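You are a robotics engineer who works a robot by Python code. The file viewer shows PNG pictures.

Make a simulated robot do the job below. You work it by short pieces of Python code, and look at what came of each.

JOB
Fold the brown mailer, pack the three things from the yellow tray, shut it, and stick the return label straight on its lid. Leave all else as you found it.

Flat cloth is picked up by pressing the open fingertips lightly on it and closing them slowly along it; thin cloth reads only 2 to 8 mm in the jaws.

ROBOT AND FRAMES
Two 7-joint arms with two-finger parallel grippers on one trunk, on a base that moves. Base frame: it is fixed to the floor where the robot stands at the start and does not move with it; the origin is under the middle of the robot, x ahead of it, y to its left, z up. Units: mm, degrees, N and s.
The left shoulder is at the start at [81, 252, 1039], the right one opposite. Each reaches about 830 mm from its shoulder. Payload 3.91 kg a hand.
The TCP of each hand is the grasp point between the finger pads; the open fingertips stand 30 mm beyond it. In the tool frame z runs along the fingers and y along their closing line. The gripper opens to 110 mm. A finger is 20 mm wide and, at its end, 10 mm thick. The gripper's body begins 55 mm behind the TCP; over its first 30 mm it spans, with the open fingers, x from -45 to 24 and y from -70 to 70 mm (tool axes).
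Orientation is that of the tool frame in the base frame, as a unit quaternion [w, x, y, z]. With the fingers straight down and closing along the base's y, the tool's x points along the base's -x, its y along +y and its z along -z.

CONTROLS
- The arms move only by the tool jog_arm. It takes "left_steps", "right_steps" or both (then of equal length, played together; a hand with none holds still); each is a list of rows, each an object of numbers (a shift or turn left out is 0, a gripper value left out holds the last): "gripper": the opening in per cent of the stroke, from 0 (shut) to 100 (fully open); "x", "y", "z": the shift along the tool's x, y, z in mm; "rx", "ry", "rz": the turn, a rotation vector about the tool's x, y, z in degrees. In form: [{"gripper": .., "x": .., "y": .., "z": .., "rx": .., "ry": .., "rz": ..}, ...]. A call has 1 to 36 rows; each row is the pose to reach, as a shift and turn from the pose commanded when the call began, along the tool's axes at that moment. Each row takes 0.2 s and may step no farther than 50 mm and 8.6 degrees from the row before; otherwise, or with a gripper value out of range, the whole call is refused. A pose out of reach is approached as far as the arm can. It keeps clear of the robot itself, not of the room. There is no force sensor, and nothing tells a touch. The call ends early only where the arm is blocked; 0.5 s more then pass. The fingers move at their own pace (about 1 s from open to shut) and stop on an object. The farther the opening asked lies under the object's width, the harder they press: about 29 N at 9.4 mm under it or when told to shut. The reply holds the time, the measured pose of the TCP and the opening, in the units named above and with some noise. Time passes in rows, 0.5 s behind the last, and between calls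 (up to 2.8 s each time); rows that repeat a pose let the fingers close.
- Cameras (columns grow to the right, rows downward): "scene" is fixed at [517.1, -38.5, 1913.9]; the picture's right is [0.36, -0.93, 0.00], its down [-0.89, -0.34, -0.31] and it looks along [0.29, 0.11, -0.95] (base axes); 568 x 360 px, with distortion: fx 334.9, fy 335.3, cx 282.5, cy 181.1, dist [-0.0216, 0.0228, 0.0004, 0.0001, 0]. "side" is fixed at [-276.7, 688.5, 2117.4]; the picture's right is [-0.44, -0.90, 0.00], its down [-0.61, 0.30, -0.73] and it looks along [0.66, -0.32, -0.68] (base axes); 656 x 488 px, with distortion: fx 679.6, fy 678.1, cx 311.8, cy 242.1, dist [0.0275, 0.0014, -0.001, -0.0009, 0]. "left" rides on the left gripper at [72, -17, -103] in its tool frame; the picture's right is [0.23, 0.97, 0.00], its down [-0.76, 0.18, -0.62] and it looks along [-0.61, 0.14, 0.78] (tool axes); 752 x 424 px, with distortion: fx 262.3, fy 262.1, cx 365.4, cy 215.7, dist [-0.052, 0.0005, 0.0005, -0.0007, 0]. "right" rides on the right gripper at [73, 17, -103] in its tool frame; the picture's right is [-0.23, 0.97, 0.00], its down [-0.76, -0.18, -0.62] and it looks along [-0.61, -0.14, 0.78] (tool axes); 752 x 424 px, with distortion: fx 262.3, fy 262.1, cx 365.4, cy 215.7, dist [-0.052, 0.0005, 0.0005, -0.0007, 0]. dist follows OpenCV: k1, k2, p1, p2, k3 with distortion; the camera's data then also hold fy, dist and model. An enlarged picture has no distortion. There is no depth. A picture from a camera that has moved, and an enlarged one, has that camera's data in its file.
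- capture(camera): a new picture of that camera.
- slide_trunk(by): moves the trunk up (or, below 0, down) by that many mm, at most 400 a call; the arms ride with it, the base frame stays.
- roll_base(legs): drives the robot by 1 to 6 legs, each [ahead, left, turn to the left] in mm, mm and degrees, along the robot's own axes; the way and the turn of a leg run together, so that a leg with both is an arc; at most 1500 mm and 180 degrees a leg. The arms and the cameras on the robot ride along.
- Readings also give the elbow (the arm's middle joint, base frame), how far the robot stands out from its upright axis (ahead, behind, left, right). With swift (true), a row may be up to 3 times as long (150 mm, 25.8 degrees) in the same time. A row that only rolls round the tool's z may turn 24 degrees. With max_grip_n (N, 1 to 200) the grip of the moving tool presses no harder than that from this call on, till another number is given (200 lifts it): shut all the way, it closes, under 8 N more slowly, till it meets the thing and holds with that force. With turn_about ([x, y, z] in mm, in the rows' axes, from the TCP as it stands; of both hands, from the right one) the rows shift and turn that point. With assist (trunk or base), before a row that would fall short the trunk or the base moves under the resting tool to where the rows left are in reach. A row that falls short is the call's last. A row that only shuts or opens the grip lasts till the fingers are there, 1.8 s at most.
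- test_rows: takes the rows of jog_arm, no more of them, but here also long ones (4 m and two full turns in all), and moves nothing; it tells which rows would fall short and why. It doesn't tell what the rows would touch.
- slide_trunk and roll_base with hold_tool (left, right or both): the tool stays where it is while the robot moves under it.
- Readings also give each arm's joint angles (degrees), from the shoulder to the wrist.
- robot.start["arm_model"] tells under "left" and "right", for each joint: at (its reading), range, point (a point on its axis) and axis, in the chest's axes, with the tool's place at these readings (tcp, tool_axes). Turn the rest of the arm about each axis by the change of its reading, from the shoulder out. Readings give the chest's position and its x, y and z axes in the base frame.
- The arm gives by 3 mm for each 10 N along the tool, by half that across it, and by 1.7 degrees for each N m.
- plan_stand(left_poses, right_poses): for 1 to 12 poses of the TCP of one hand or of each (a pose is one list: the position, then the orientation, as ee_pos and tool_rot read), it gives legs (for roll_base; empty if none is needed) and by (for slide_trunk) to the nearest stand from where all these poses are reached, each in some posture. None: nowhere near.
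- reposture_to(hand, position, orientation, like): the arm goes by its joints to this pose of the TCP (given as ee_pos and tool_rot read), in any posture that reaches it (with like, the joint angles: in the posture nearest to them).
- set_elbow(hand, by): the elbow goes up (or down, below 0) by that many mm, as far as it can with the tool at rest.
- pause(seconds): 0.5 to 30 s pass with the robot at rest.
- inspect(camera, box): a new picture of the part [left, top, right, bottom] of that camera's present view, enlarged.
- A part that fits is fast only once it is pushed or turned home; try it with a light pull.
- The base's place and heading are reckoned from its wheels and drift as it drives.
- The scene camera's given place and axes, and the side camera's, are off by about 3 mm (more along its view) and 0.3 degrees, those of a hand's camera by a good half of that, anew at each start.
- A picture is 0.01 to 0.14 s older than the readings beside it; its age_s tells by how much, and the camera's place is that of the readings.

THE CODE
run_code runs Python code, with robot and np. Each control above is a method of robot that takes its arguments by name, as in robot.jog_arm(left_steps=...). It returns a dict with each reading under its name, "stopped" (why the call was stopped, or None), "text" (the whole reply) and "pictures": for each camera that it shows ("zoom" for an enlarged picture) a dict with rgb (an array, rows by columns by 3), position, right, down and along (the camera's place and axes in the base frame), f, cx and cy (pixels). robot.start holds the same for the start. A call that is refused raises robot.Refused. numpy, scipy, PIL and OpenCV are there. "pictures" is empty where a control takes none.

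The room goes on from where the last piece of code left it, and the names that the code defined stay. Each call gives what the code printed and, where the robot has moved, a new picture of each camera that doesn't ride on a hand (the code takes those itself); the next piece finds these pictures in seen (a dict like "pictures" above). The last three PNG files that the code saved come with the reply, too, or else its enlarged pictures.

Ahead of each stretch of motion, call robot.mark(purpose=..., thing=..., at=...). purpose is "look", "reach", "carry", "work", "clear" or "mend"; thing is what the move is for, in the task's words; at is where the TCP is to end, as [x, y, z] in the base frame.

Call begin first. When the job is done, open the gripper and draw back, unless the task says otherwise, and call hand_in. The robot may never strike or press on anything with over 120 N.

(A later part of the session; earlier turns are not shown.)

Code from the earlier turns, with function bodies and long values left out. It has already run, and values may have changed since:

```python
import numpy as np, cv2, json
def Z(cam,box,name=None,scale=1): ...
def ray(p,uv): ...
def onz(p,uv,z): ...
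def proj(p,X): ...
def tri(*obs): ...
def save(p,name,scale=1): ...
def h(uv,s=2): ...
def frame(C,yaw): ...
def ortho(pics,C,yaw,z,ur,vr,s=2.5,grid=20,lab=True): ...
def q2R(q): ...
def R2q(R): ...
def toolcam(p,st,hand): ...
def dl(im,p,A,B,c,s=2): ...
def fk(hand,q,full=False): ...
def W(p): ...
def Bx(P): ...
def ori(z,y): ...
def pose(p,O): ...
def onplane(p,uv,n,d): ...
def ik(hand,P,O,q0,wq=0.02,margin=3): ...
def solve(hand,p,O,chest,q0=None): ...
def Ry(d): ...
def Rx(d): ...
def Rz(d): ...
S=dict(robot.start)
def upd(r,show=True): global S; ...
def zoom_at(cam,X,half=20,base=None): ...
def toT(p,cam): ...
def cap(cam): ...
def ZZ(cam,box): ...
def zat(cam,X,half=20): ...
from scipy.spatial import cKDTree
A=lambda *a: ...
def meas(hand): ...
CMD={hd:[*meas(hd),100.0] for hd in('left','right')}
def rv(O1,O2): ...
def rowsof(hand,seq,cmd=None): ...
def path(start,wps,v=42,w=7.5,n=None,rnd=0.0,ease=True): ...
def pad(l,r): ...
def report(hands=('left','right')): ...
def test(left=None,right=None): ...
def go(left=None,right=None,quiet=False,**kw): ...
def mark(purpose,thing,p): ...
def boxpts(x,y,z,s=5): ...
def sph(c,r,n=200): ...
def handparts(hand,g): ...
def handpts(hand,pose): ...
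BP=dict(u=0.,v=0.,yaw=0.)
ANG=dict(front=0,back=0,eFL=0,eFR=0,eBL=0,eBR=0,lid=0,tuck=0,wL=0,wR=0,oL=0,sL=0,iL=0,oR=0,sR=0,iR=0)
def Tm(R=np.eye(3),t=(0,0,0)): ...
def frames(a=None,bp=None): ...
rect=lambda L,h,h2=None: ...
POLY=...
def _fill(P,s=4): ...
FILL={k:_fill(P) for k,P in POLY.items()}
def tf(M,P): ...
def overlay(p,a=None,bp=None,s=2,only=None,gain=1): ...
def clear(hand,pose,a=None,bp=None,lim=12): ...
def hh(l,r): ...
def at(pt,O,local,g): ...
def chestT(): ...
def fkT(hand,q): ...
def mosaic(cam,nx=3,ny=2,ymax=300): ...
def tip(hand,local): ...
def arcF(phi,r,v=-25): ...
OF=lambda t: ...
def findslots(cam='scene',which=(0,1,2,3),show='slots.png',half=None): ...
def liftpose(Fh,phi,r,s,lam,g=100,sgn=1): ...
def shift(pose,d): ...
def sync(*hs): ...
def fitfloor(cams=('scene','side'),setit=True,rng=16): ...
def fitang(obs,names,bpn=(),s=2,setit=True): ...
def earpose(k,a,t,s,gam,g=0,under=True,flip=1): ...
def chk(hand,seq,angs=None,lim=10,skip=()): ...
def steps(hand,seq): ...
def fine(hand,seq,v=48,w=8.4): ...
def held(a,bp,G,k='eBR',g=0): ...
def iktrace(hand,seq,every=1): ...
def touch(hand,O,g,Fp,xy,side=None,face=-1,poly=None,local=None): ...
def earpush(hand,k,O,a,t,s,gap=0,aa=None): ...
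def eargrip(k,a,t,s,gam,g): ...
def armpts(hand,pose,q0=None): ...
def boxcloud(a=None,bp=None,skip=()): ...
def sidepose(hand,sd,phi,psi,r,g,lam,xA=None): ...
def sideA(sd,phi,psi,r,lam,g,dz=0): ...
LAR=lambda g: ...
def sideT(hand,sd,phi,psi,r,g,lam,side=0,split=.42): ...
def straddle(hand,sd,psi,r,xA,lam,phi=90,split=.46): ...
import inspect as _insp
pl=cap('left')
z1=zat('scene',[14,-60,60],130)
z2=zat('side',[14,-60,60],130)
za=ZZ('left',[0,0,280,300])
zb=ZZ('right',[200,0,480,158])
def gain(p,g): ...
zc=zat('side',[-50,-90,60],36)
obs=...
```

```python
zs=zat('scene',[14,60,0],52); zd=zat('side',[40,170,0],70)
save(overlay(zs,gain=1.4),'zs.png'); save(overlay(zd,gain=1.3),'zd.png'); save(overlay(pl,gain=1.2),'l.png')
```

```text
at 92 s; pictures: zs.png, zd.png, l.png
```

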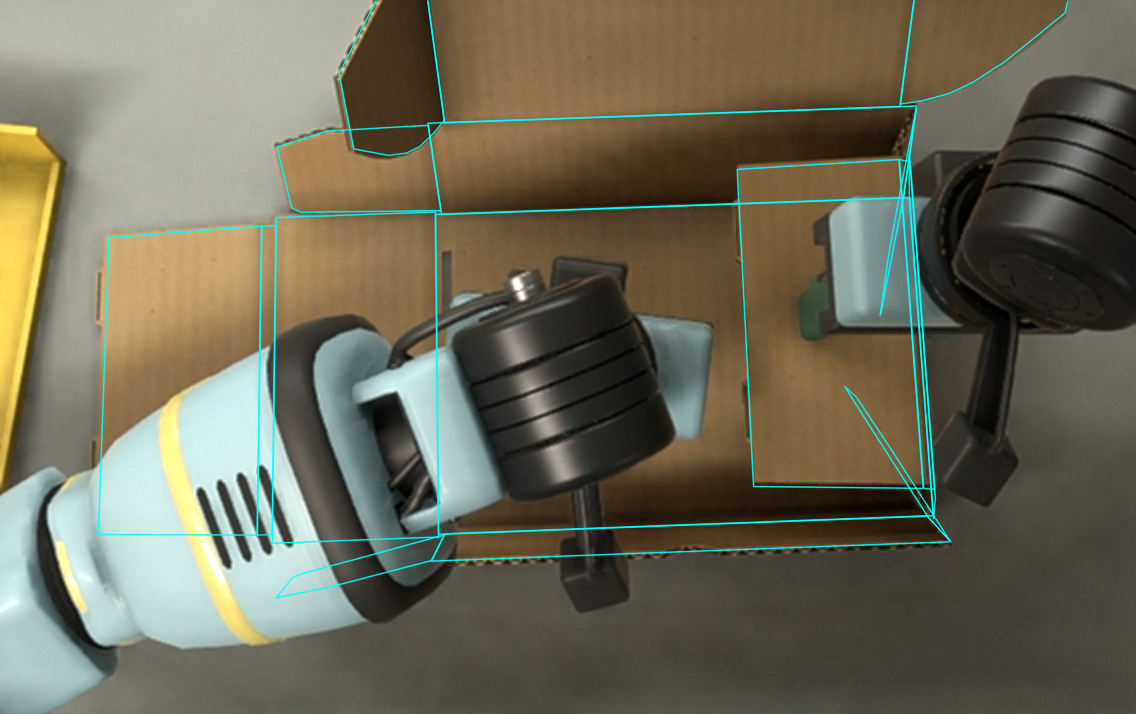

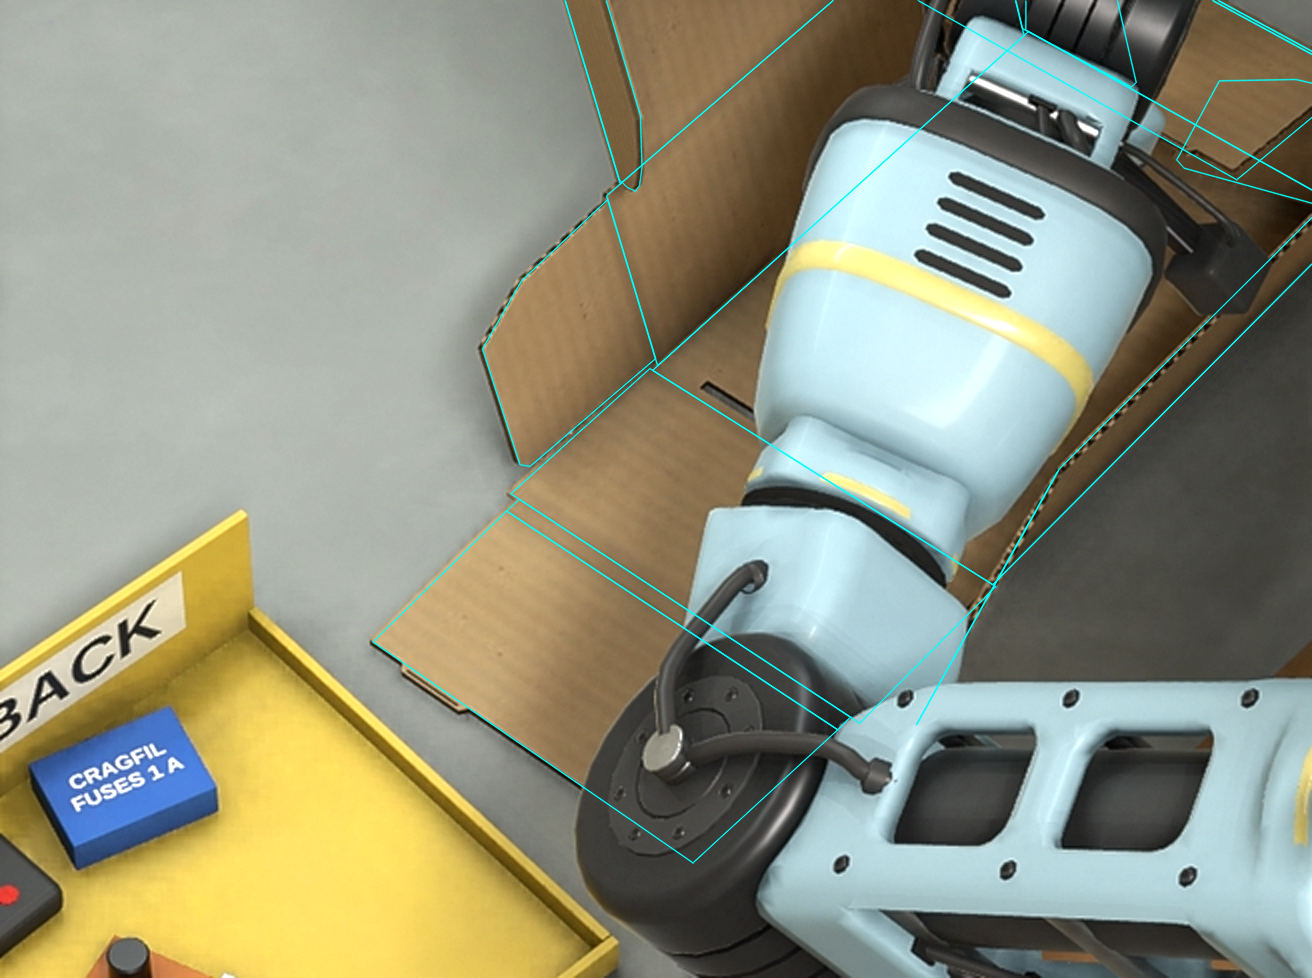

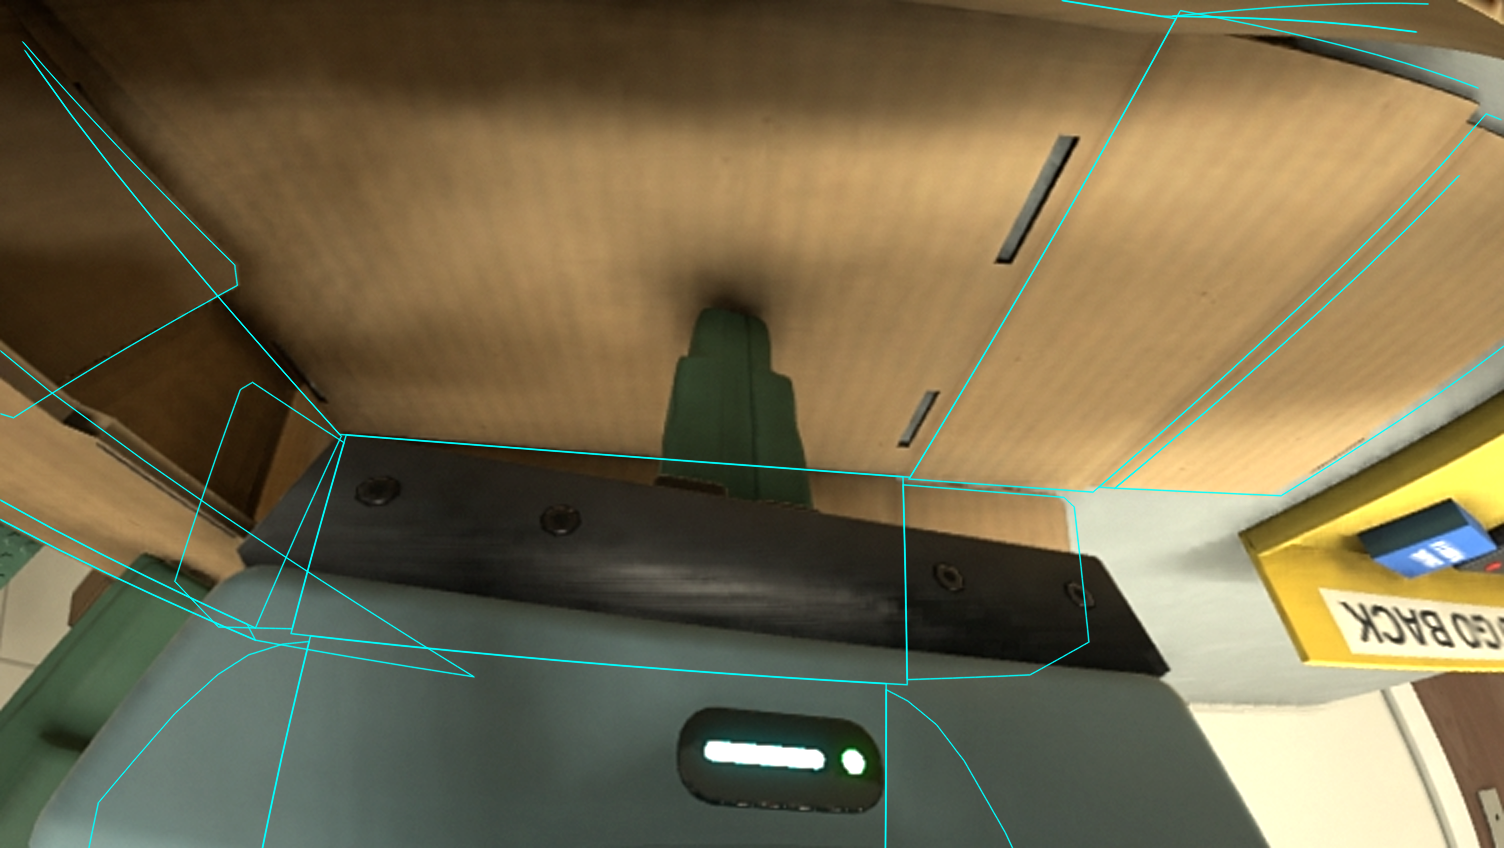

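```python
ANG.update(eBR=118)
FR0=frames({'oR':0})['oR']; FR0i=np.linalg.inv(FR0)
g0=S['right_gripper_opening'] if 'right_gripper_opening' in S else None
print([k for k in S if 'right' in k], CMD['right'][2])
p0,O0,g0=CMD['right']
def inn(pose,sd='R'): 
    sg=1 if sd=='R' else -1
    return pose[0]+pose[1]@A(0,sg*pose[2]*.55,30)
def out(pose,sd='R'):
    sg=1 if sd=='R' else -1
    return pose[0]+pose[1]@A(0,-sg*pose[2]*.55,30)
print('inner',tf(FR0i,inn(CMD['right'])).round(1),'outer',tf(FR0i,out(CMD['right'])).round(1))
Fi=frames()['iR']; print('in inner frame',tf(np.linalg.inv(Fi),inn(CMD['right'])).round(1), 'hinge',tf(FR0i,Fi[:3,3]).round(1))
for k,sg in(('eFR',-1),('eBR',1)):
    X=tf(frames()[k],(47,sg*71.5)); print(k,tf(FR0i,X).round(1),tf(np.linalg.inv(Fi),X).round(1))
print((FR0i[:3,:3]@O0).round(2))
```

```text
['right_ee_pos', 'right_tool_rot', 'right_opening', 'right_joint angles', 'right_elbow', "right joints allow a turn about the tool's z of", 'stopped in row 7 (right hand)'] 43.27272727272727
inner [-55.1   0.7  85.4] outer [-8.9  1.2 73.9]
in inner frame [41.4  0.7 -1.6] hinge [-13.9   0.   81.5]
eFR [-26.8 -55.9  79.5] [ 12.7 -55.9   2.7]
eBR [-25.   60.7  81.1] [11.  60.7  1. ]
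[[ 0.  -1.  -0.2]
 [-1.  -0.   0. ]
 [-0.   0.2 -1. ]]
at 92 s; pictures: none, as the robot has not moved
```

```python
ex=FR0[:3,0]
c=tuple(CMD['right'])
s1=[shift(c,ex*4+A(0,0,3)),shift(c,ex*9+A(0,0,4)),shift(c,ex*11+A(0,0,3))]
s2=[shift(c,ex*11+A(0,0,dz)) for dz in (-1,-5,-9)]
mark('mend','right side wall of the mailer',s2[-1][0])
go(None,s1+s2)
za=ZZ('left',[0,0,280,300]); zb=ZZ('right',[200,0,480,158]); zc=zat('side',[-50,-90,60],36)
save(overlay(za,gain=2),'za.png'); save(gain(zb,1.5),'zb.png',2); save(overlay(zc,gain=1.5),'zc.png')
```

```text
TXT: ["right joints allow a turn about the tool's z of: [110.0, -230.0]"]
right at [ 22.5 -87.9 106.4] err [0.6 4.1 7.9] rot [-0.5 -0.2 -0.2] open 49.7 q [106.  36. -90. 100.  90. -74.  58.] elb [-136. -398.  308.]
at 94 s; pictures: scene, side, za.png, zb.png, zc.png
```

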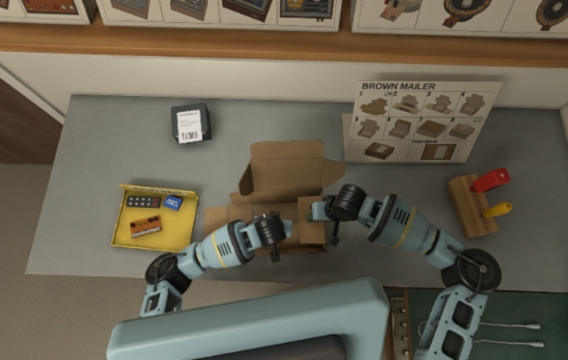

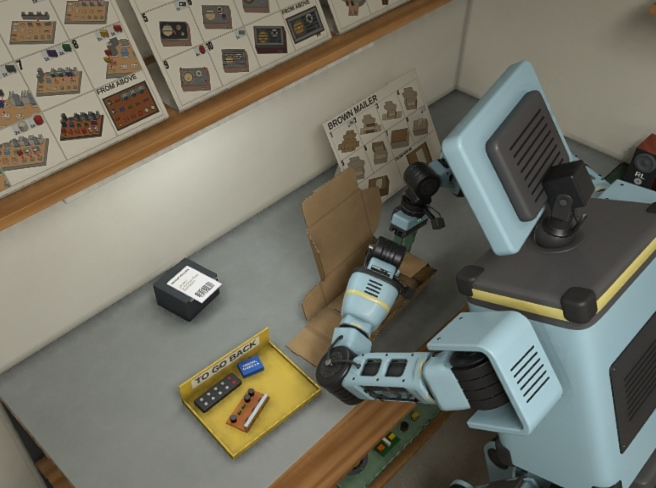

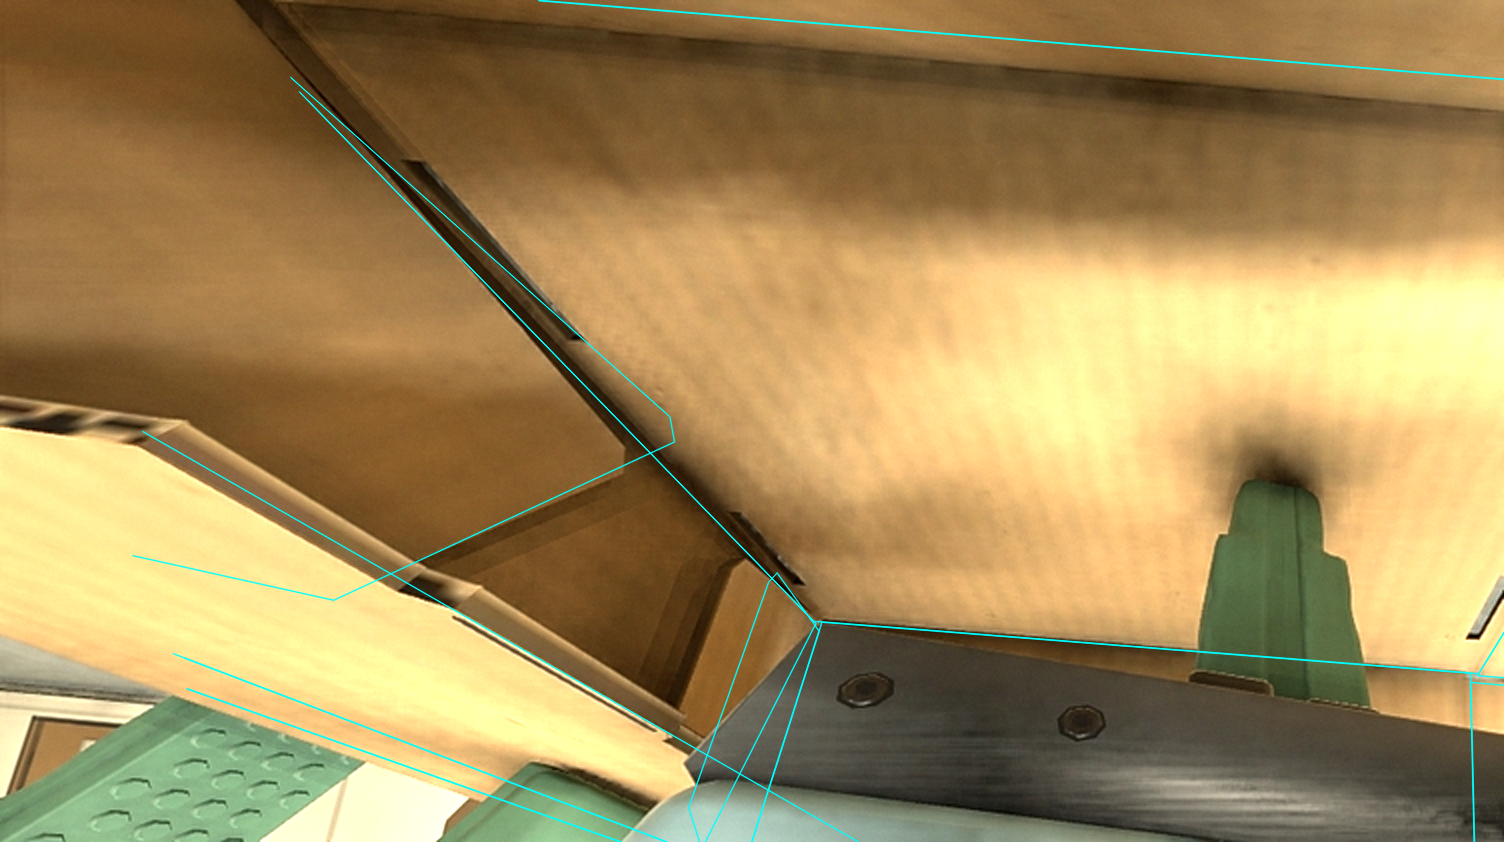

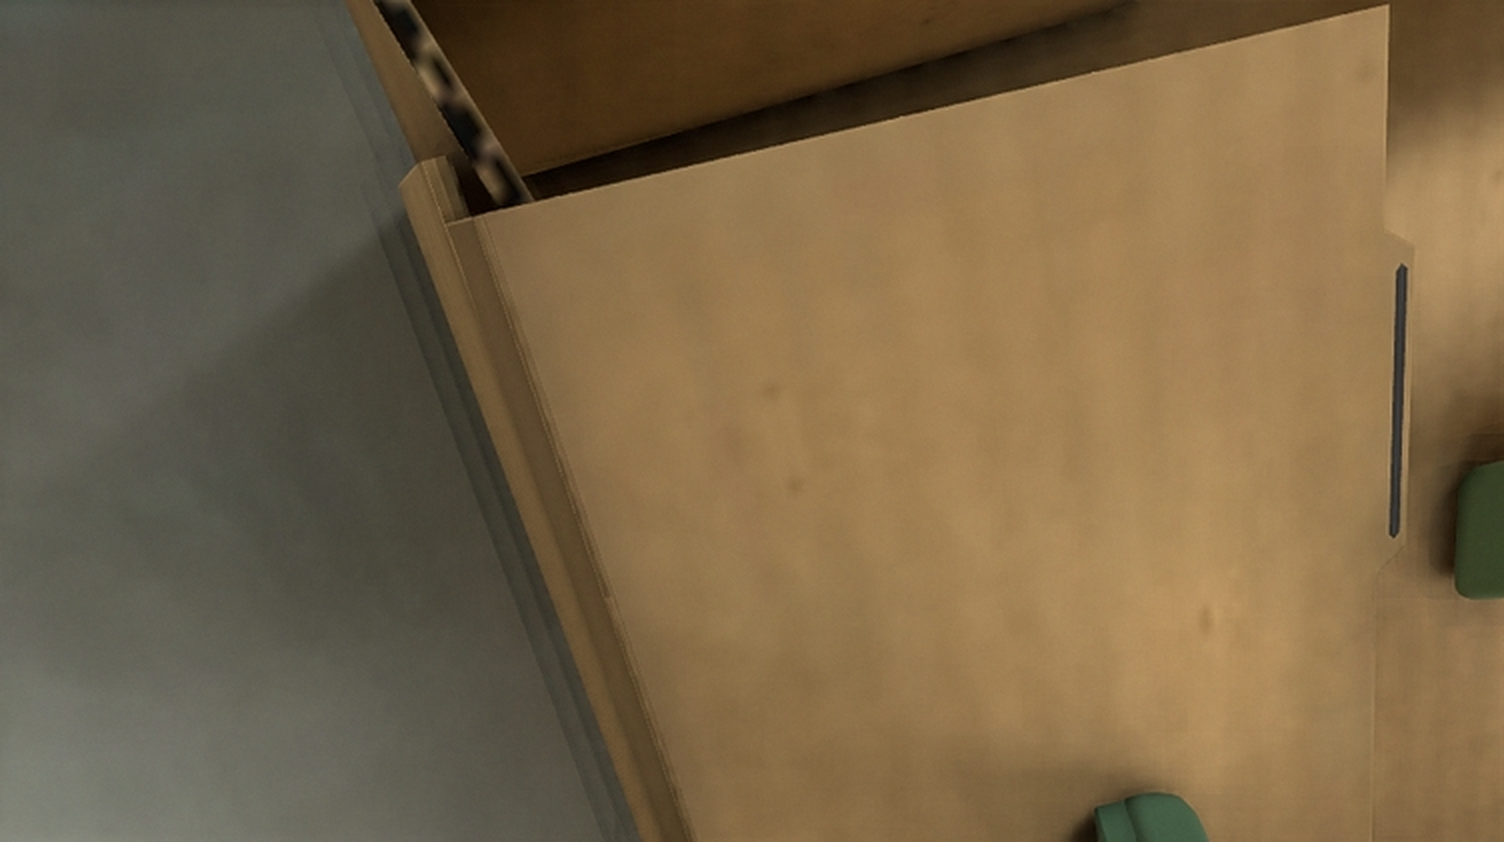

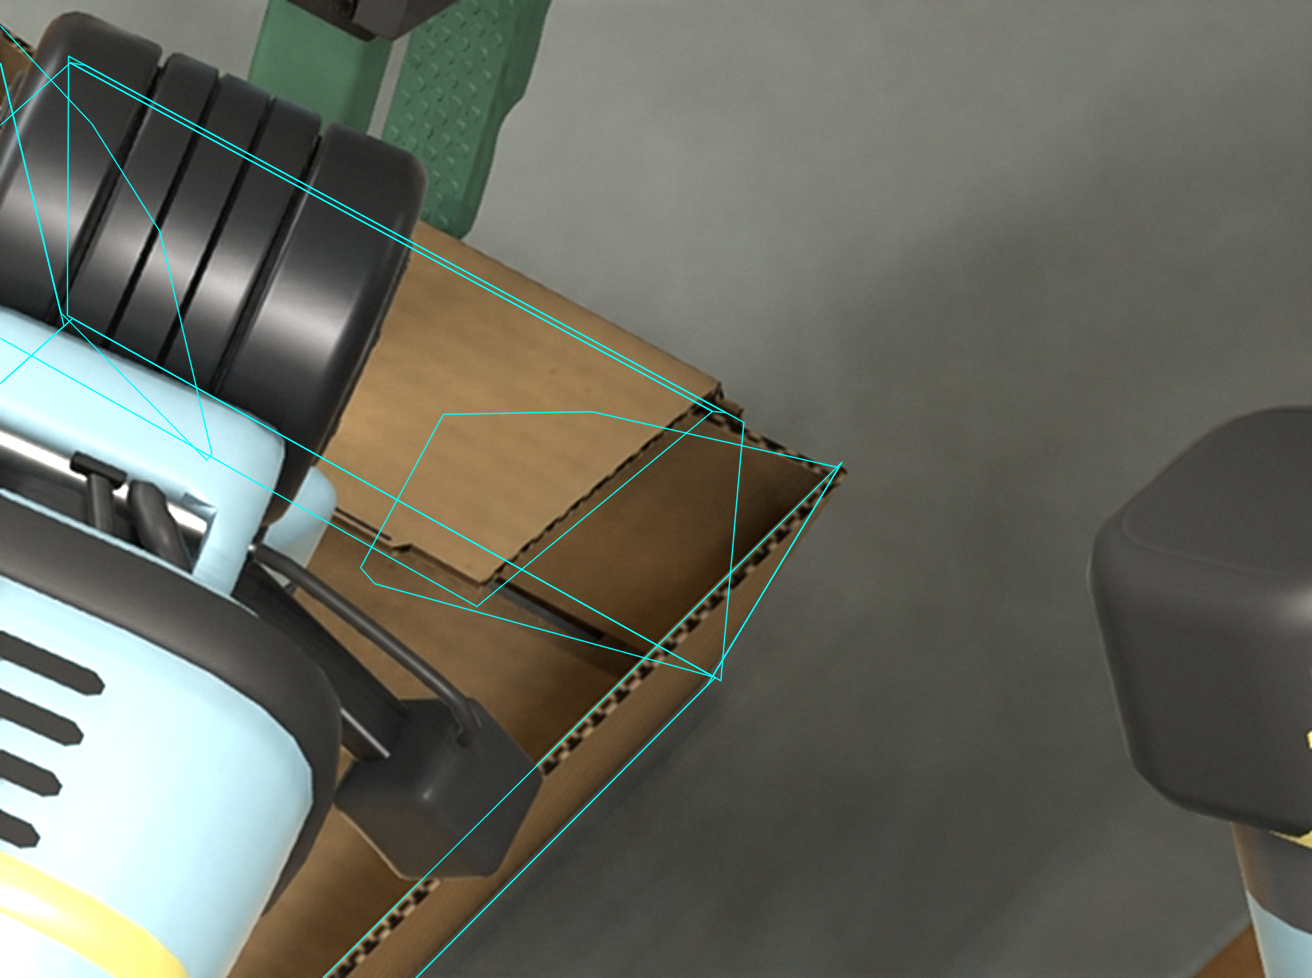

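```python
zb2=ZZ('right',[255,135,380,205]); save(gain(zb2,1.6),'zb.png',2)
pr=cap('right'); save(overlay(pr,gain=1.3),'r.png')
zc2=zat('side',meas('right')[0]+A(0,-20,-30),14); save(gain(zc2,1.5),'zc.png',2)
```

```text
at 94 s; pictures: zb.png, r.png, zc.png
```

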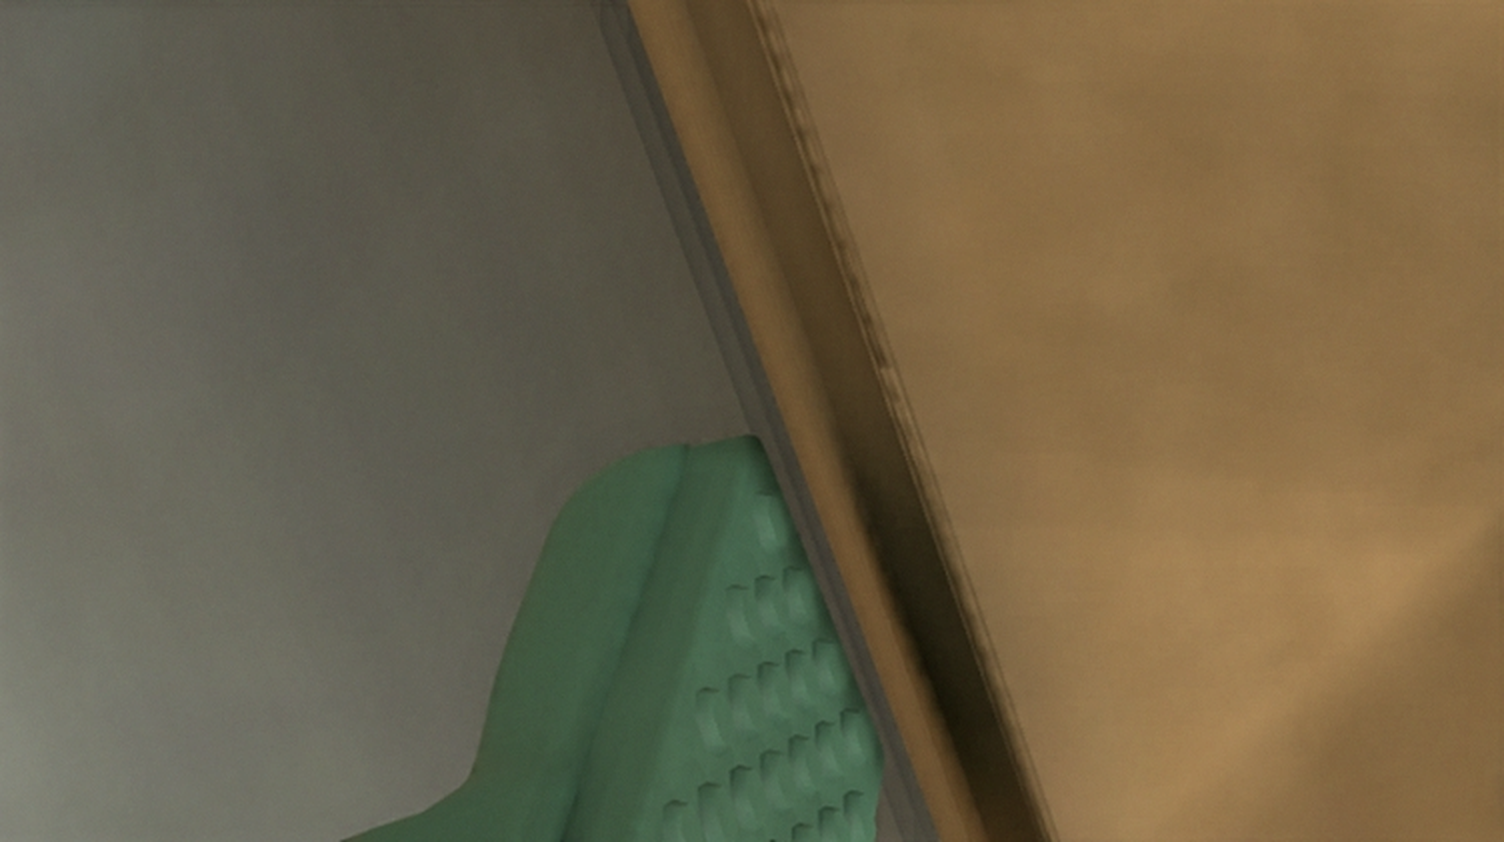

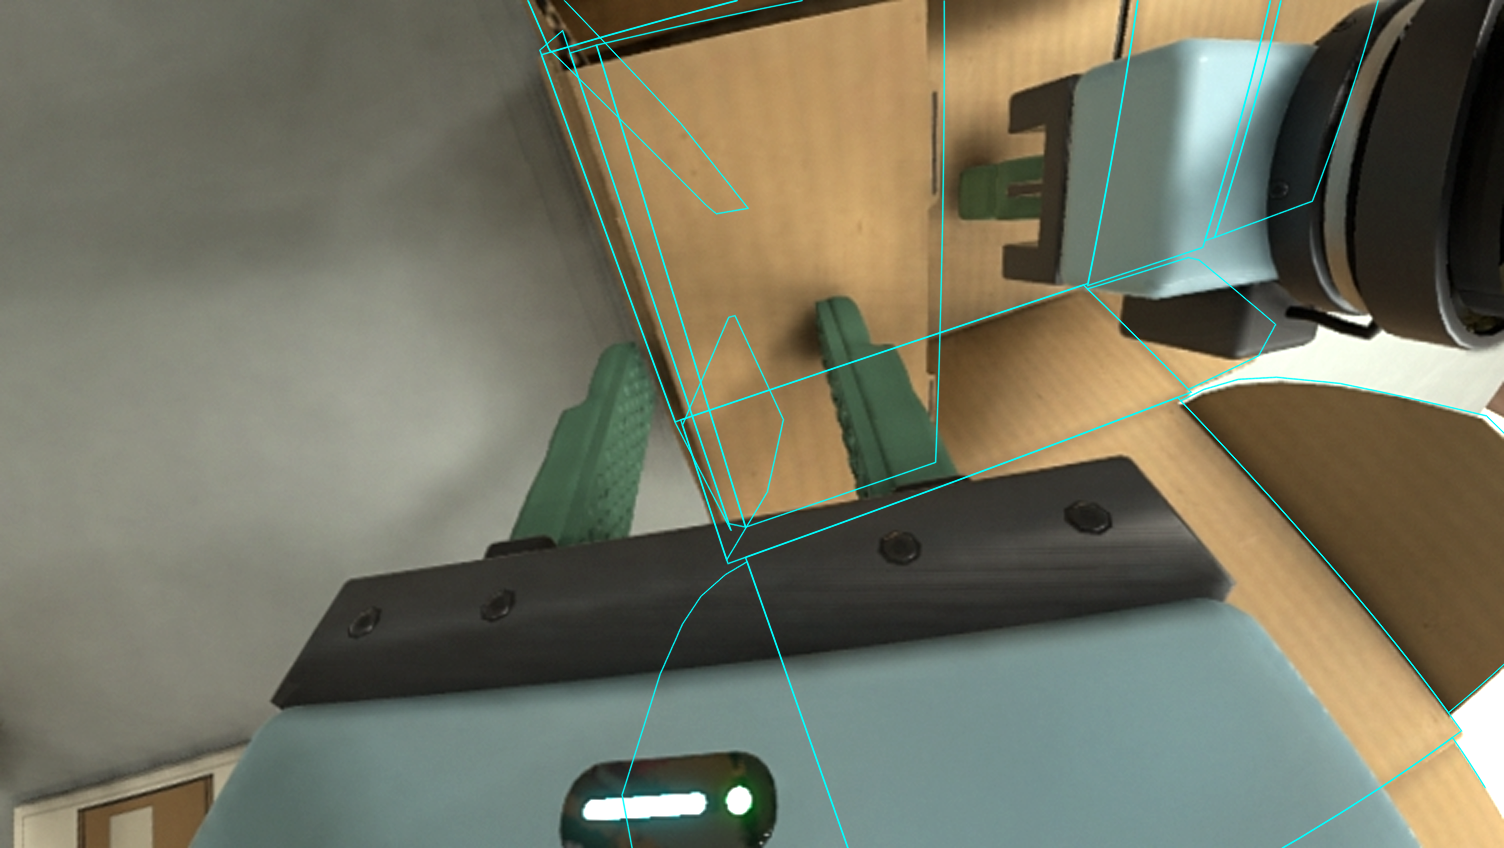

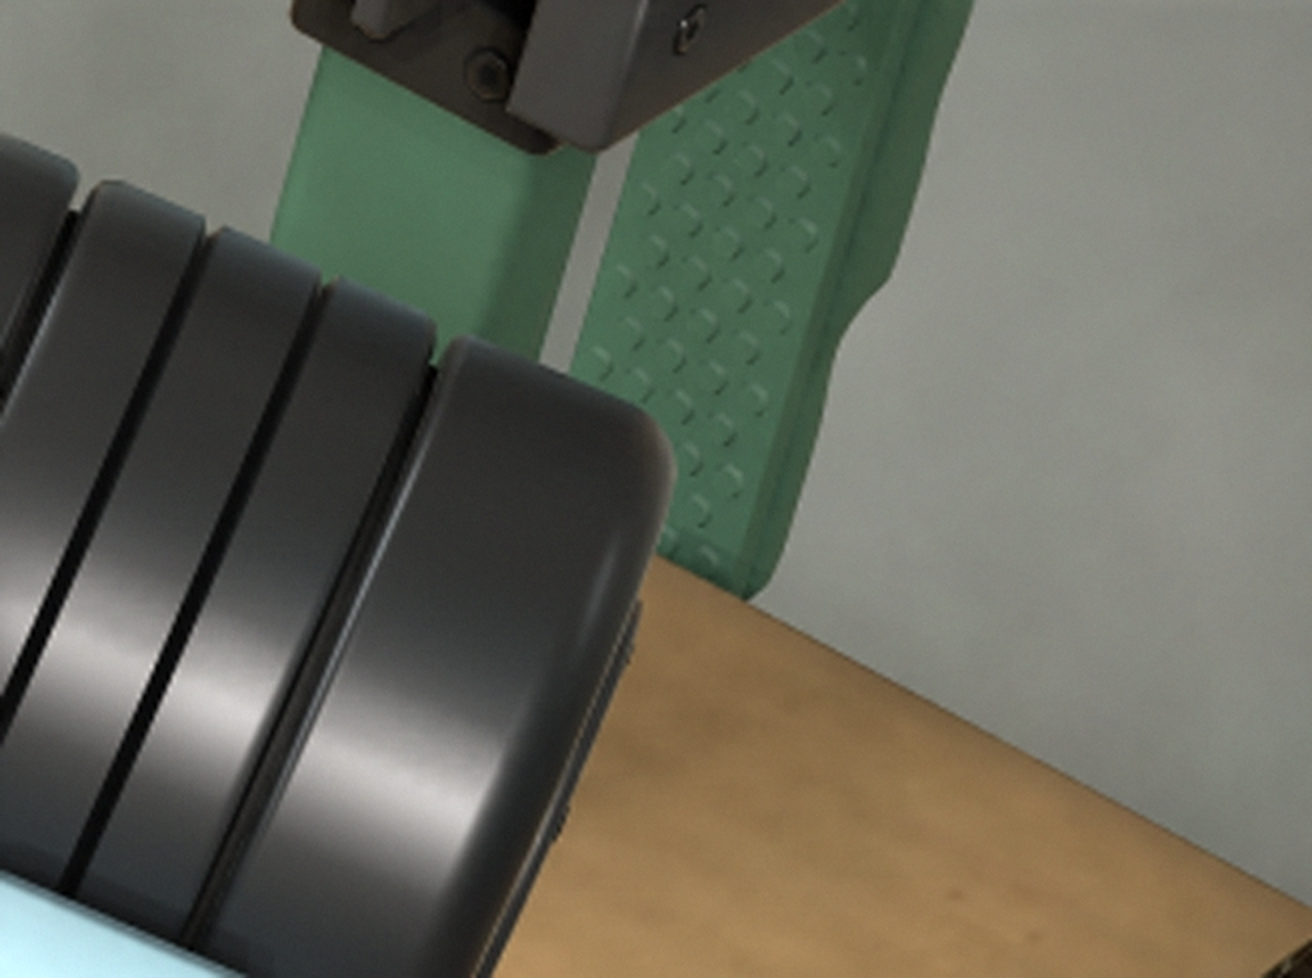

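```python
obs=[(zc,(483,582),'iR',(74,-71,-1.25)),(zc,(719,382),'iR',(0,-74,-1.25)),(zc,(742,407),'oR',(77.5,-78,-1.25)),(zc,(845,468),'front',(76.7,112.7,0)),
(za,(625,448),'eFR',(68,-3.3,1.25)),(za,(625,472),'eFR',(72,-7,1.25)),(za,(183,421),'iR',(74,-71,1.25)),(za,(745,559),'eBR',(70,5,1.25))]
fitang(obs,['front','eFR','eBR','oR','sR','iR'])
for n in('OPIN','OPL','OPL2','OE','OFR','Od'): 
    O=globals()[n]; print(n,'x',O[:,0].round(2),'y',O[:,1].round(2),'z',O[:,2].round(2))
print([ (j['range']) for j in robot.start['arm_model']['left']['joints']] if 'joints' in robot.start['arm_model']['left'] else robot.start['arm_model']['left'])
```

```text
{'front': 74.2, 'eFR': 108.6, 'eBR': 112.2, 'oR': 96.5, 'sR': 25.2, 'iR': 57.1} res mm [-0.4  3.7 -0.2  2.7  0.8  2.3  0.3 -0.3 -0.8 -2.3 -0.5 -1.7 -2.1 -2.1 -0.7  3.8]
OPIN x [ 0.   0.9 -0.5] y [1. 0. 0.] z [ 0.  -0.5 -0.9]
OPL x [-0.1  0.8 -0.6] y [1.  0.1 0. ] z [ 0.1 -0.6 -0.8]
OPL2 x [-1.   0.1 -0.2] y [0.1 1.  0. ] z [ 0.2 -0.  -1. ]
OE x [-1.  -0.1 -0.2] y [-0.1  1.   0.2] z [ 0.2  0.2 -0.9]
OFR x [ 0. -1.  0.] y [-1.  0. -0.] z [ 0.  0. -1.]
Od x [-1.  0.  0.] y [0. 1. 0.] z [ 0.  0. -1.]
{'at': [64.38, 107.95, -16.48, 113.5, 110.38, -97.56, 17.53], 'range': [[-66.0, 170.0], [-23.0, 147.0], [-147.0, 147.0], [2.0, 144.0], [-164.0, 164.0], [-115.0, 115.0], [-172.0, 172.0]], 'point': [[20.0, 182.0, 0.0], [20.0, 252.0, 0.0], [-7.8, 347.0, 13.3], [-52.8, 571.2, 66.8], [17.7, 569.0, 141.6], [166.9, 506.5, 273.8], [197.3, 506.6, 228.0]], 'axis': [[0.0, -1.0, 0.0], [0.4323, 0.0, 0.9017], [0.278, -0.9513, -0.1333], [0.6999, 0.2956, -0.6502], [-0.7142, 0.2991, -0.6328], [-0.2507, -0.9534, -0.1677], [-0.5538, -0.0008, 0.8327]], 'slides': [False, False, False, False, False, False, False], 'tcp': [272.1, 506.7, 115.6], 'tool_axes':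 [[-0.8327, 0.0005, -0.5538], [-0.0001, 1.0, 0.0009], [0.5538, 0.0008, -0.8327]]}
at 94 s; pictures: none, as the robot has not moved
```

```python
ANG.update(oR=94.5,sR=41,iR=41,eFR=108,eBR=110,front=74.2)
RBX=Rz(BP['yaw'])
def Olean(yaw,lu,lv):
    """tool down, camera azimuth yaw (0: toward robot, -90: to the left); hand leans toward +u by lu and toward +v by lv"""
    z=-A(np.tan(np.radians(lu)),np.tan(np.radians(lv)),1); y=Rz(yaw)@A(0,1,0)
    return RBX@ori(z,y)
print(Olean(-90,0,0)[:,0].round(2))
rp=np.vstack(handpts('right',(meas('right')[0],meas('right')[1],45)))
rtree=cKDTree(rp)
def score(hand,x,a,skipf=(),q0=None):
    F=frames(a); f,b=handpts(hand,x); cl={}
    tf_,tb=cKDTree(f),cKDTree(b)
    for k in POLY:
        X=tf(F[k],FILL[k]); 
        if k not in skipf: cl['f:'+k]=tf_.query(X)[0].min()
        cl['b:'+k]=tb.query(X)[0].min()
    cl['hand']=rtree.query(np.vstack([f,b]))[0].min()
    k=min(cl,key=cl.get); return cl[k],k
import time; t0=time.time()
for e,t in((0,62),(45,62),(90,58),(125,52),(160,48)):
    res=[]
    for yaw in(0,-45,-90):
        for lu in(-30,-15,0,15):
            for lv in(-15,0,15,30):
                O=Olean(yaw,lu,lv); x=earpush('left','eBL',O,e,t,30)
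                s,k=score('left',x,{'eBL':e},('eBL','floor','oL'))
                res.append((round(s),yaw,lu,lv,k))
    print(e,[r for r in res if r[0]>=14]); 
print(time.time()-t0)
```

```text
[-0.1  1.   0. ]
0 [(18, 0, -30, 30, 'b:eBL'), (20, 0, -15, 15, 'b:wL'), (28, 0, -15, 30, 'b:eBL'), (21, 0, 0, 15, 'b:wL'), (30, 0, 0, 30, 'f:sL'), (27, 0, 15, 15, 'b:wL'), (28, 0, 15, 30, 'f:sL'), (22, -45, -30, 30, 'b:eBL'), (19, -45, -15, 15, 'b:wL'), (29, -45, -15, 30, 'b:eBL'), (24, -45, 0, 15, 'b:wL'), (34, -45, 0, 30, 'f:sL'), (30, -45, 15, 15, 'b:wL'), (32, -45, 15, 30, 'f:sL'), (18, -90, -30, 30, 'b:eBL'), (22, -90, -15, 15, 'b:eBL'), (27, -90, -15, 30, 'b:eBL'), (30, -90, 0, 15, 'b:eBL'), (32, -90, 0, 30, 'f:sL'), (31, -90, 15, 15, 'f:sL'), (29, -90, 15, 30, 'f:sL')]
45 [(23, 0, -30, 0, 'b:wL'), (33, 0, -30, 15, 'f:sL'), (34, 0, -30, 30, 'f:sL'), (16, 0, -15, 15, 'b:wL'), (32, 0, -15, 30, 'b:wL'), (30, 0, 0, 30, 'b:wL'), (28, 0, 15, 30, 'b:wL'), (27, -45, -30, 0, 'b:eBL'), (34, -45, -30, 15, 'f:sL'), (35, -45, -30, 30, 'f:sL'), (25, -45, -15, 15, 'b:wL'), (36, -45, -15, 30, 'f:sL'), (36, -45, 0, 30, 'b:wL'), (31, -45, 15, 30, 'b:wL'), (17, -90, -30, 0, 'b:wL'), (33, -90, -30, 15, 'f:sL'), (35, -90, -30, 30, 'f:sL'), (20, -90, -15, 15, 'b:wL'), (37, -90, -15, 30, 'f:sL'), (15, -90, 0, 15, 'b:wL'), (38, -90, 0, 30, 'f:sL'), (14, -90, 15, 15, 'b:wL'), (37, -90, 15, 30, 'f:sL')]
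90 [(25, 0, -30, -15, 'b:front'), (33, 0, -30, 0, 'b:front'), (38, 0, -30, 15, 'b:eFL'), (34, 0, -30, 30, 'b:eFL'), (20, 0, -15, -15, 'b:wL'), (19, 0, -15, 0, 'b:wL'), (19, 0, -15, 15, 'b:wL'), (23, 0, -15, 30, 'b:wL'), (33, -45, -30, -15, 'b:wL'), (37, -45, -30, 0, 'b:wL'), (43, -45, -30, 15, 'b:wL'), (44, -45, -30, 30, 'b:eFL'), (15, -45, -15, 0, 'b:wL'), (15, -45, -15, 15, 'b:wL'), (29, -45, -15, 30, 'b:wL'), (32, -90, -30, -15, 'b:wL'), (33, -90, -30, 0, 'b:wL'), (31, -90, -30, 15, 'b:wL'), (32, -90, -30, 30, 'b:wL'), (17, -90, -15, 30, 'b:wL')]
125 [(22, 0, -30, -15, 'b:front'), (29, 0, -30, 0, 'b:front'), (30, 0, -30, 15, 'b:front'), (27, 0, -30, 30, 'b:eFL'), (34, 0, -15, -15, 'b:wL'), (21, 0, -15, 0, 'b:wL'), (40, -45, -30, -15, 'b:front'), (31, -45, -30, 0, 'b:wL'), (24, -45, -30, 15, 'b:wL'), (27, -45, -30, 30, 'b:eFL'), (30, -45, -15, -15, 'b:wL'), (14, -45, -15, 0, 'b:wL'), (40, -90, -30, -15, 'b:eBL'), (32, -90, -30, 0, 'b:wL'), (25, -90, -30, 15, 'b:wL'), (21, -90, -30, 30, 'b:wL'), (36, -90, -15, -15, 'b:wL'), (14, -90, -15, 0, 'b:wL'), (20, -90, 0, -15, 'b:wL')]
160 [(18, 0, -30, -15, 'b:front'), (20, 0, -30, 0, 'f:back'), (17, 0, -30, 15, 'f:back'), (20, 0, -15, -15, 'f:back'), (17, 0, 0, -15, 'b:lid'), (17, -45, -30, -15, 'f:back'), (16, -45, -30, 0, 'f:back'), (16, -45, -15, -15, 'f:back'), (20, -90, -30, -15, 'f:back'), (20, -90, -30, 0, 'f:back'), (20, -90, -15, -15, 'f:back'), (20, -90, -15, 0, 'f:back')]
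26.93182945251465
at 94 s; pictures: none, as the robot has not moved
```

```python
def ip(e,xs,ys): return float(np.interp(e,xs,ys))
def pushB(e,gap=0,t=None,s=30):
    O=Olean(-90,ip(e,[0,45,90,125,160],[-8,-20,-26,-23,-16]),ip(e,[0,45,90,125,160],[20,20,10,-6,-10]))
    return earpush('left','eBL',O,e,t or ip(e,[0,160],[60,46]),s,gap)
Ls=tuple(CMD['left'])
def tipat(p,O,g=0): return at(p,O,[0,0,30],g)
b0=pushB(-2,7)
print('b0 tip',(b0[0]+b0[1]@A(0,0,30)).round())
pre=path(Ls,[shift(Ls,[0,4,22]),tipat([8,120,36],Olean(-35,-14,8)),tipat([40,215,40],Olean(-72,-12,20)),tipat([95,225,36],Olean(-90,-8,20)),b0],rnd=.5)
EB=[8,25,45,65,85,105,125,143,156,161]
arcB=[pushB(e) for e in EB]
print(steps('left',pre+arcB),len(pre))
chk('left',pre,lim=14)
print('arc'); chk('left',arcB,[{'eBL':e} for e in EB],lim=16)
iktrace('left',pre+arcB,2); print(hh(pre+arcB,None))
test(pre+arcB,None)
```

```text
b0 tip [127. 189.  14.]
('max step', np.float64(30.7), np.float64(9.3)) 14
   0 {'fing:floor': 11.1, 'fing:table': 12.3}
   11 {'fing:eBL': 7.0}
   12 {'fing:eBL': 1.0}
   13 {'fing:eBL': 6.8, 'fing:table': 11.6}
arc
   0 {'fing:eBL': 1.7}
   1 {'fing:eBL': 0.7}
   2 {'fing:eBL': 1.0}
   3 {'fing:eBL': 1.3}
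   4 {'fing:eBL': 2.1}
   5 {'fing:eBL': 2.0}
   6 {'fing:eBL': 1.5}
   7 {'fing:eBL': 1.8}
   8 {'fing:eBL': 1.5}
   9 {'fing:eBL': 1.8}
   0 [ 82.  18. -73. 100.  48. -96.  68.] 0.0 [-137.  353.  180.]
   2 [ 90.  27. -81. 108.  57. -87.  58.] 0.0 [-132.  406.  228.]
   4 [ 93.  36. -83. 112.  61. -80.  42.] 0.0 [-148.  453.  250.]
   6 [ 93.  44. -83. 112.  65. -71.  20.] 0.0 [-173.  491.  259.]
   8 [ 92.  51. -81. 109.  73. -65.  -5.] 0.0 [-198.  519.  266.]
   10 [ 93.  48. -80.  97.  81. -65. -31.] 0.0 [-185.  507.  266.]
   12 [ 93.  39. -80.  83.  83. -66. -42.] 0.0 [-154.  464.  254.]
   14 [ 92.  40. -79.  88.  79. -65. -38.] 0.0 [-159.  470.  251.]
   16 [ 90.  46. -80. 108.  62. -63. -19.] 0.0 [-185.  500.  250.]
   18 [ 93.  39. -84. 115.  49. -76.  -5.] 0.0 [-156.  464.  249.]
   20 [103.  22. -95. 103.  55. -88.  -3.] 0.0 [-105.  379.  283.]
   22 [107.  15. -99.  90.  65. -87.  -8.] 0.0 [-92. 337. 302.]
   23 [ 108.   14. -100.   88.   67.  -86.   -9.] 0.0 [-91. 330. 307.]
[ 61.  79. 100. 123. 146. 170. 195. 220. 243. 256. 261. 260. 246. 239. 238. 233. 220. 195. 168. 136. 101.  82.  69.  65.]
test: every row is in reach
at 94 s; pictures: scene, side
```

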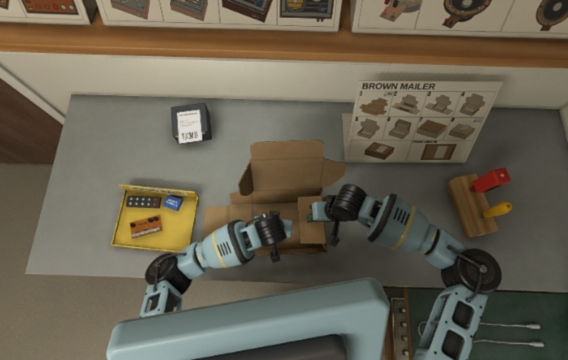

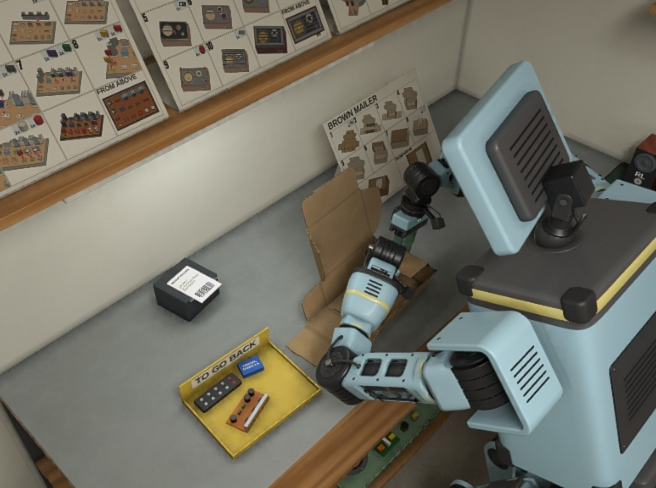

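```python
def pushB(e,gap=0,t=None,s=None):
    O=Olean(-90,ip(e,[0,45,90,125,160],[4,-14,-25,-23,-16]),ip(e,[0,45,90,125,160],[18,20,10,-6,-10]))
    return earpush('left','eBL',O,e,t or ip(e,[0,160],[58,46]),s or ip(e,[0,60,160],[40,32,28]),gap)
b0=pushB(-2,9)
print('b0 tip',(b0[0]+b0[1]@A(0,0,30)).round())
pre=path(Ls,[shift(Ls,[0,6,26]),tipat([10,125,38],Olean(-35,-12,8)),tipat([50,215,40],Olean(-66,-6,17)),tipat([118,232,34],Olean(-90,2,18)),b0],rnd=.5,w=7)
EB=[6,22,40,60,80,100,120,140,154,161]
arcB=fine('left',pre+[pushB(e) for e in EB])[len(pre):]
print(steps('left',pre+arcB),len(pre),len(arcB))
chk('left',pre,lim=14)
print('arc'); chk('left',[pushB(e) for e in EB],[{'eBL':e} for e in EB],lim=16,skip=('fing:eBL',))
for e in EB: x=pushB(e); print(e,(x[0]+x[1]@A(0,0,30)).round(),end='; ')
iktrace('left',pre+arcB,4); print(hh(pre+arcB,None))
```

```text
b0 tip [123. 187.  26.]
('max step', np.float64(29.0), np.float64(7.2)) 15 11
   0 {'fing:floor': 12.5, 'fing:table': 13.7}
   13 {'fing:eBL': 10.1}
   14 {'fing:eBL': 9.7}
arc
   4 {'body:wL': 11.4}
6 [108. 189.  30.]; 22 [ 93. 190.  33.]; 40 [ 73. 183.  37.]; 60 [ 54. 166.  41.]; 80 [ 45. 147.  44.]; 100 [ 44. 127.  44.]; 120 [ 47. 112.  43.]; 140 [55. 98. 39.]; 154 [64. 90. 36.]; 161 [69. 87. 34.];    0 [ 82.  18. -73. 100.  48. -96.  68.] 0.0 [-137.  353.  181.]
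   4 [ 94.  35. -84. 110.  64. -81.  43.] 0.0 [-143.  446.  254.]
   8 [ 95.  47. -81. 103.  79. -70.  -4.] 0.0 [-180.  502.  269.]
   12 [ 97.  36. -80.  74.  92. -76. -52.] 0.0 [-143.  454.  268.]
   16 [ 95.  40. -80.  88.  84. -70. -39.] 0.0 [-155.  469.  263.]
   20 [ 98.  33. -89. 112.  51. -80.  -3.] 0.0 [-134.  436.  265.]
   24 [107.  15. -99.  91.  65. -86.  -8.] 0.0 [-92. 339. 303.]
   25 [ 108.   14. -100.   88.   67.  -86.   -9.] 0.0 [-91. 330. 307.]
[ 61.  79.  99. 120. 142. 165. 189. 214. 237. 251. 258. 268. 271. 250. 238. 234. 231. 224. 201. 175. 145. 128. 111.  86.  71.  64.]
at 94 s; pictures: none, as the robot has not moved
```

```python
def pushB(e,gap=0,t=None,s=None):
    O=Olean(-90,ip(e,[0,45,80,125,160],[4,-15,-27,-24,-16]),ip(e,[0,45,90,125,160],[18,20,11,-6,-10]))
    return earpush('left','eBL',O,e,t or ip(e,[0,160],[58,46]),s or ip(e,[0,60,160],[40,32,28]),gap)
arcB=fine('left',pre+[pushB(e) for e in EB])[len(pre):]
mark('work','left back ear of the mailer',arcB[-1][0])
go(pre+arcB,None); report(['right'])
ANG['eBL']=160
zs=zat('scene',[14,40,0],52); pr=cap('right'); pl=cap('left')
save(overlay(zs,gain=1.4),'zs.png'); save(overlay(pr,gain=1.2),'r.png'); save(overlay(pl,gain=1.2),'l.png')
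```

```text
TXT: ["left joints allow a turn about the tool's z of: [160.0, -210.0]"]
left at [63.9 78.9 68.2] err [ 2.7 -2.4  5.7] rot [-0.9  0.1 -0.4] open 0.0 q [  87.   12.  -73.   89.   44. -104.  -21.] elb [-114.  321.  207.]
right at [ 23.6 -88.5 102.4] err [1.8 3.5 3.9] rot [ 0.  -0.1  0.1] open 48.6 q [106.  36. -90. 100.  90. -74.  58.] elb [-137. -397.  308.]
at 100 s; pictures: scene, side, zs.png, r.png, l.png
```

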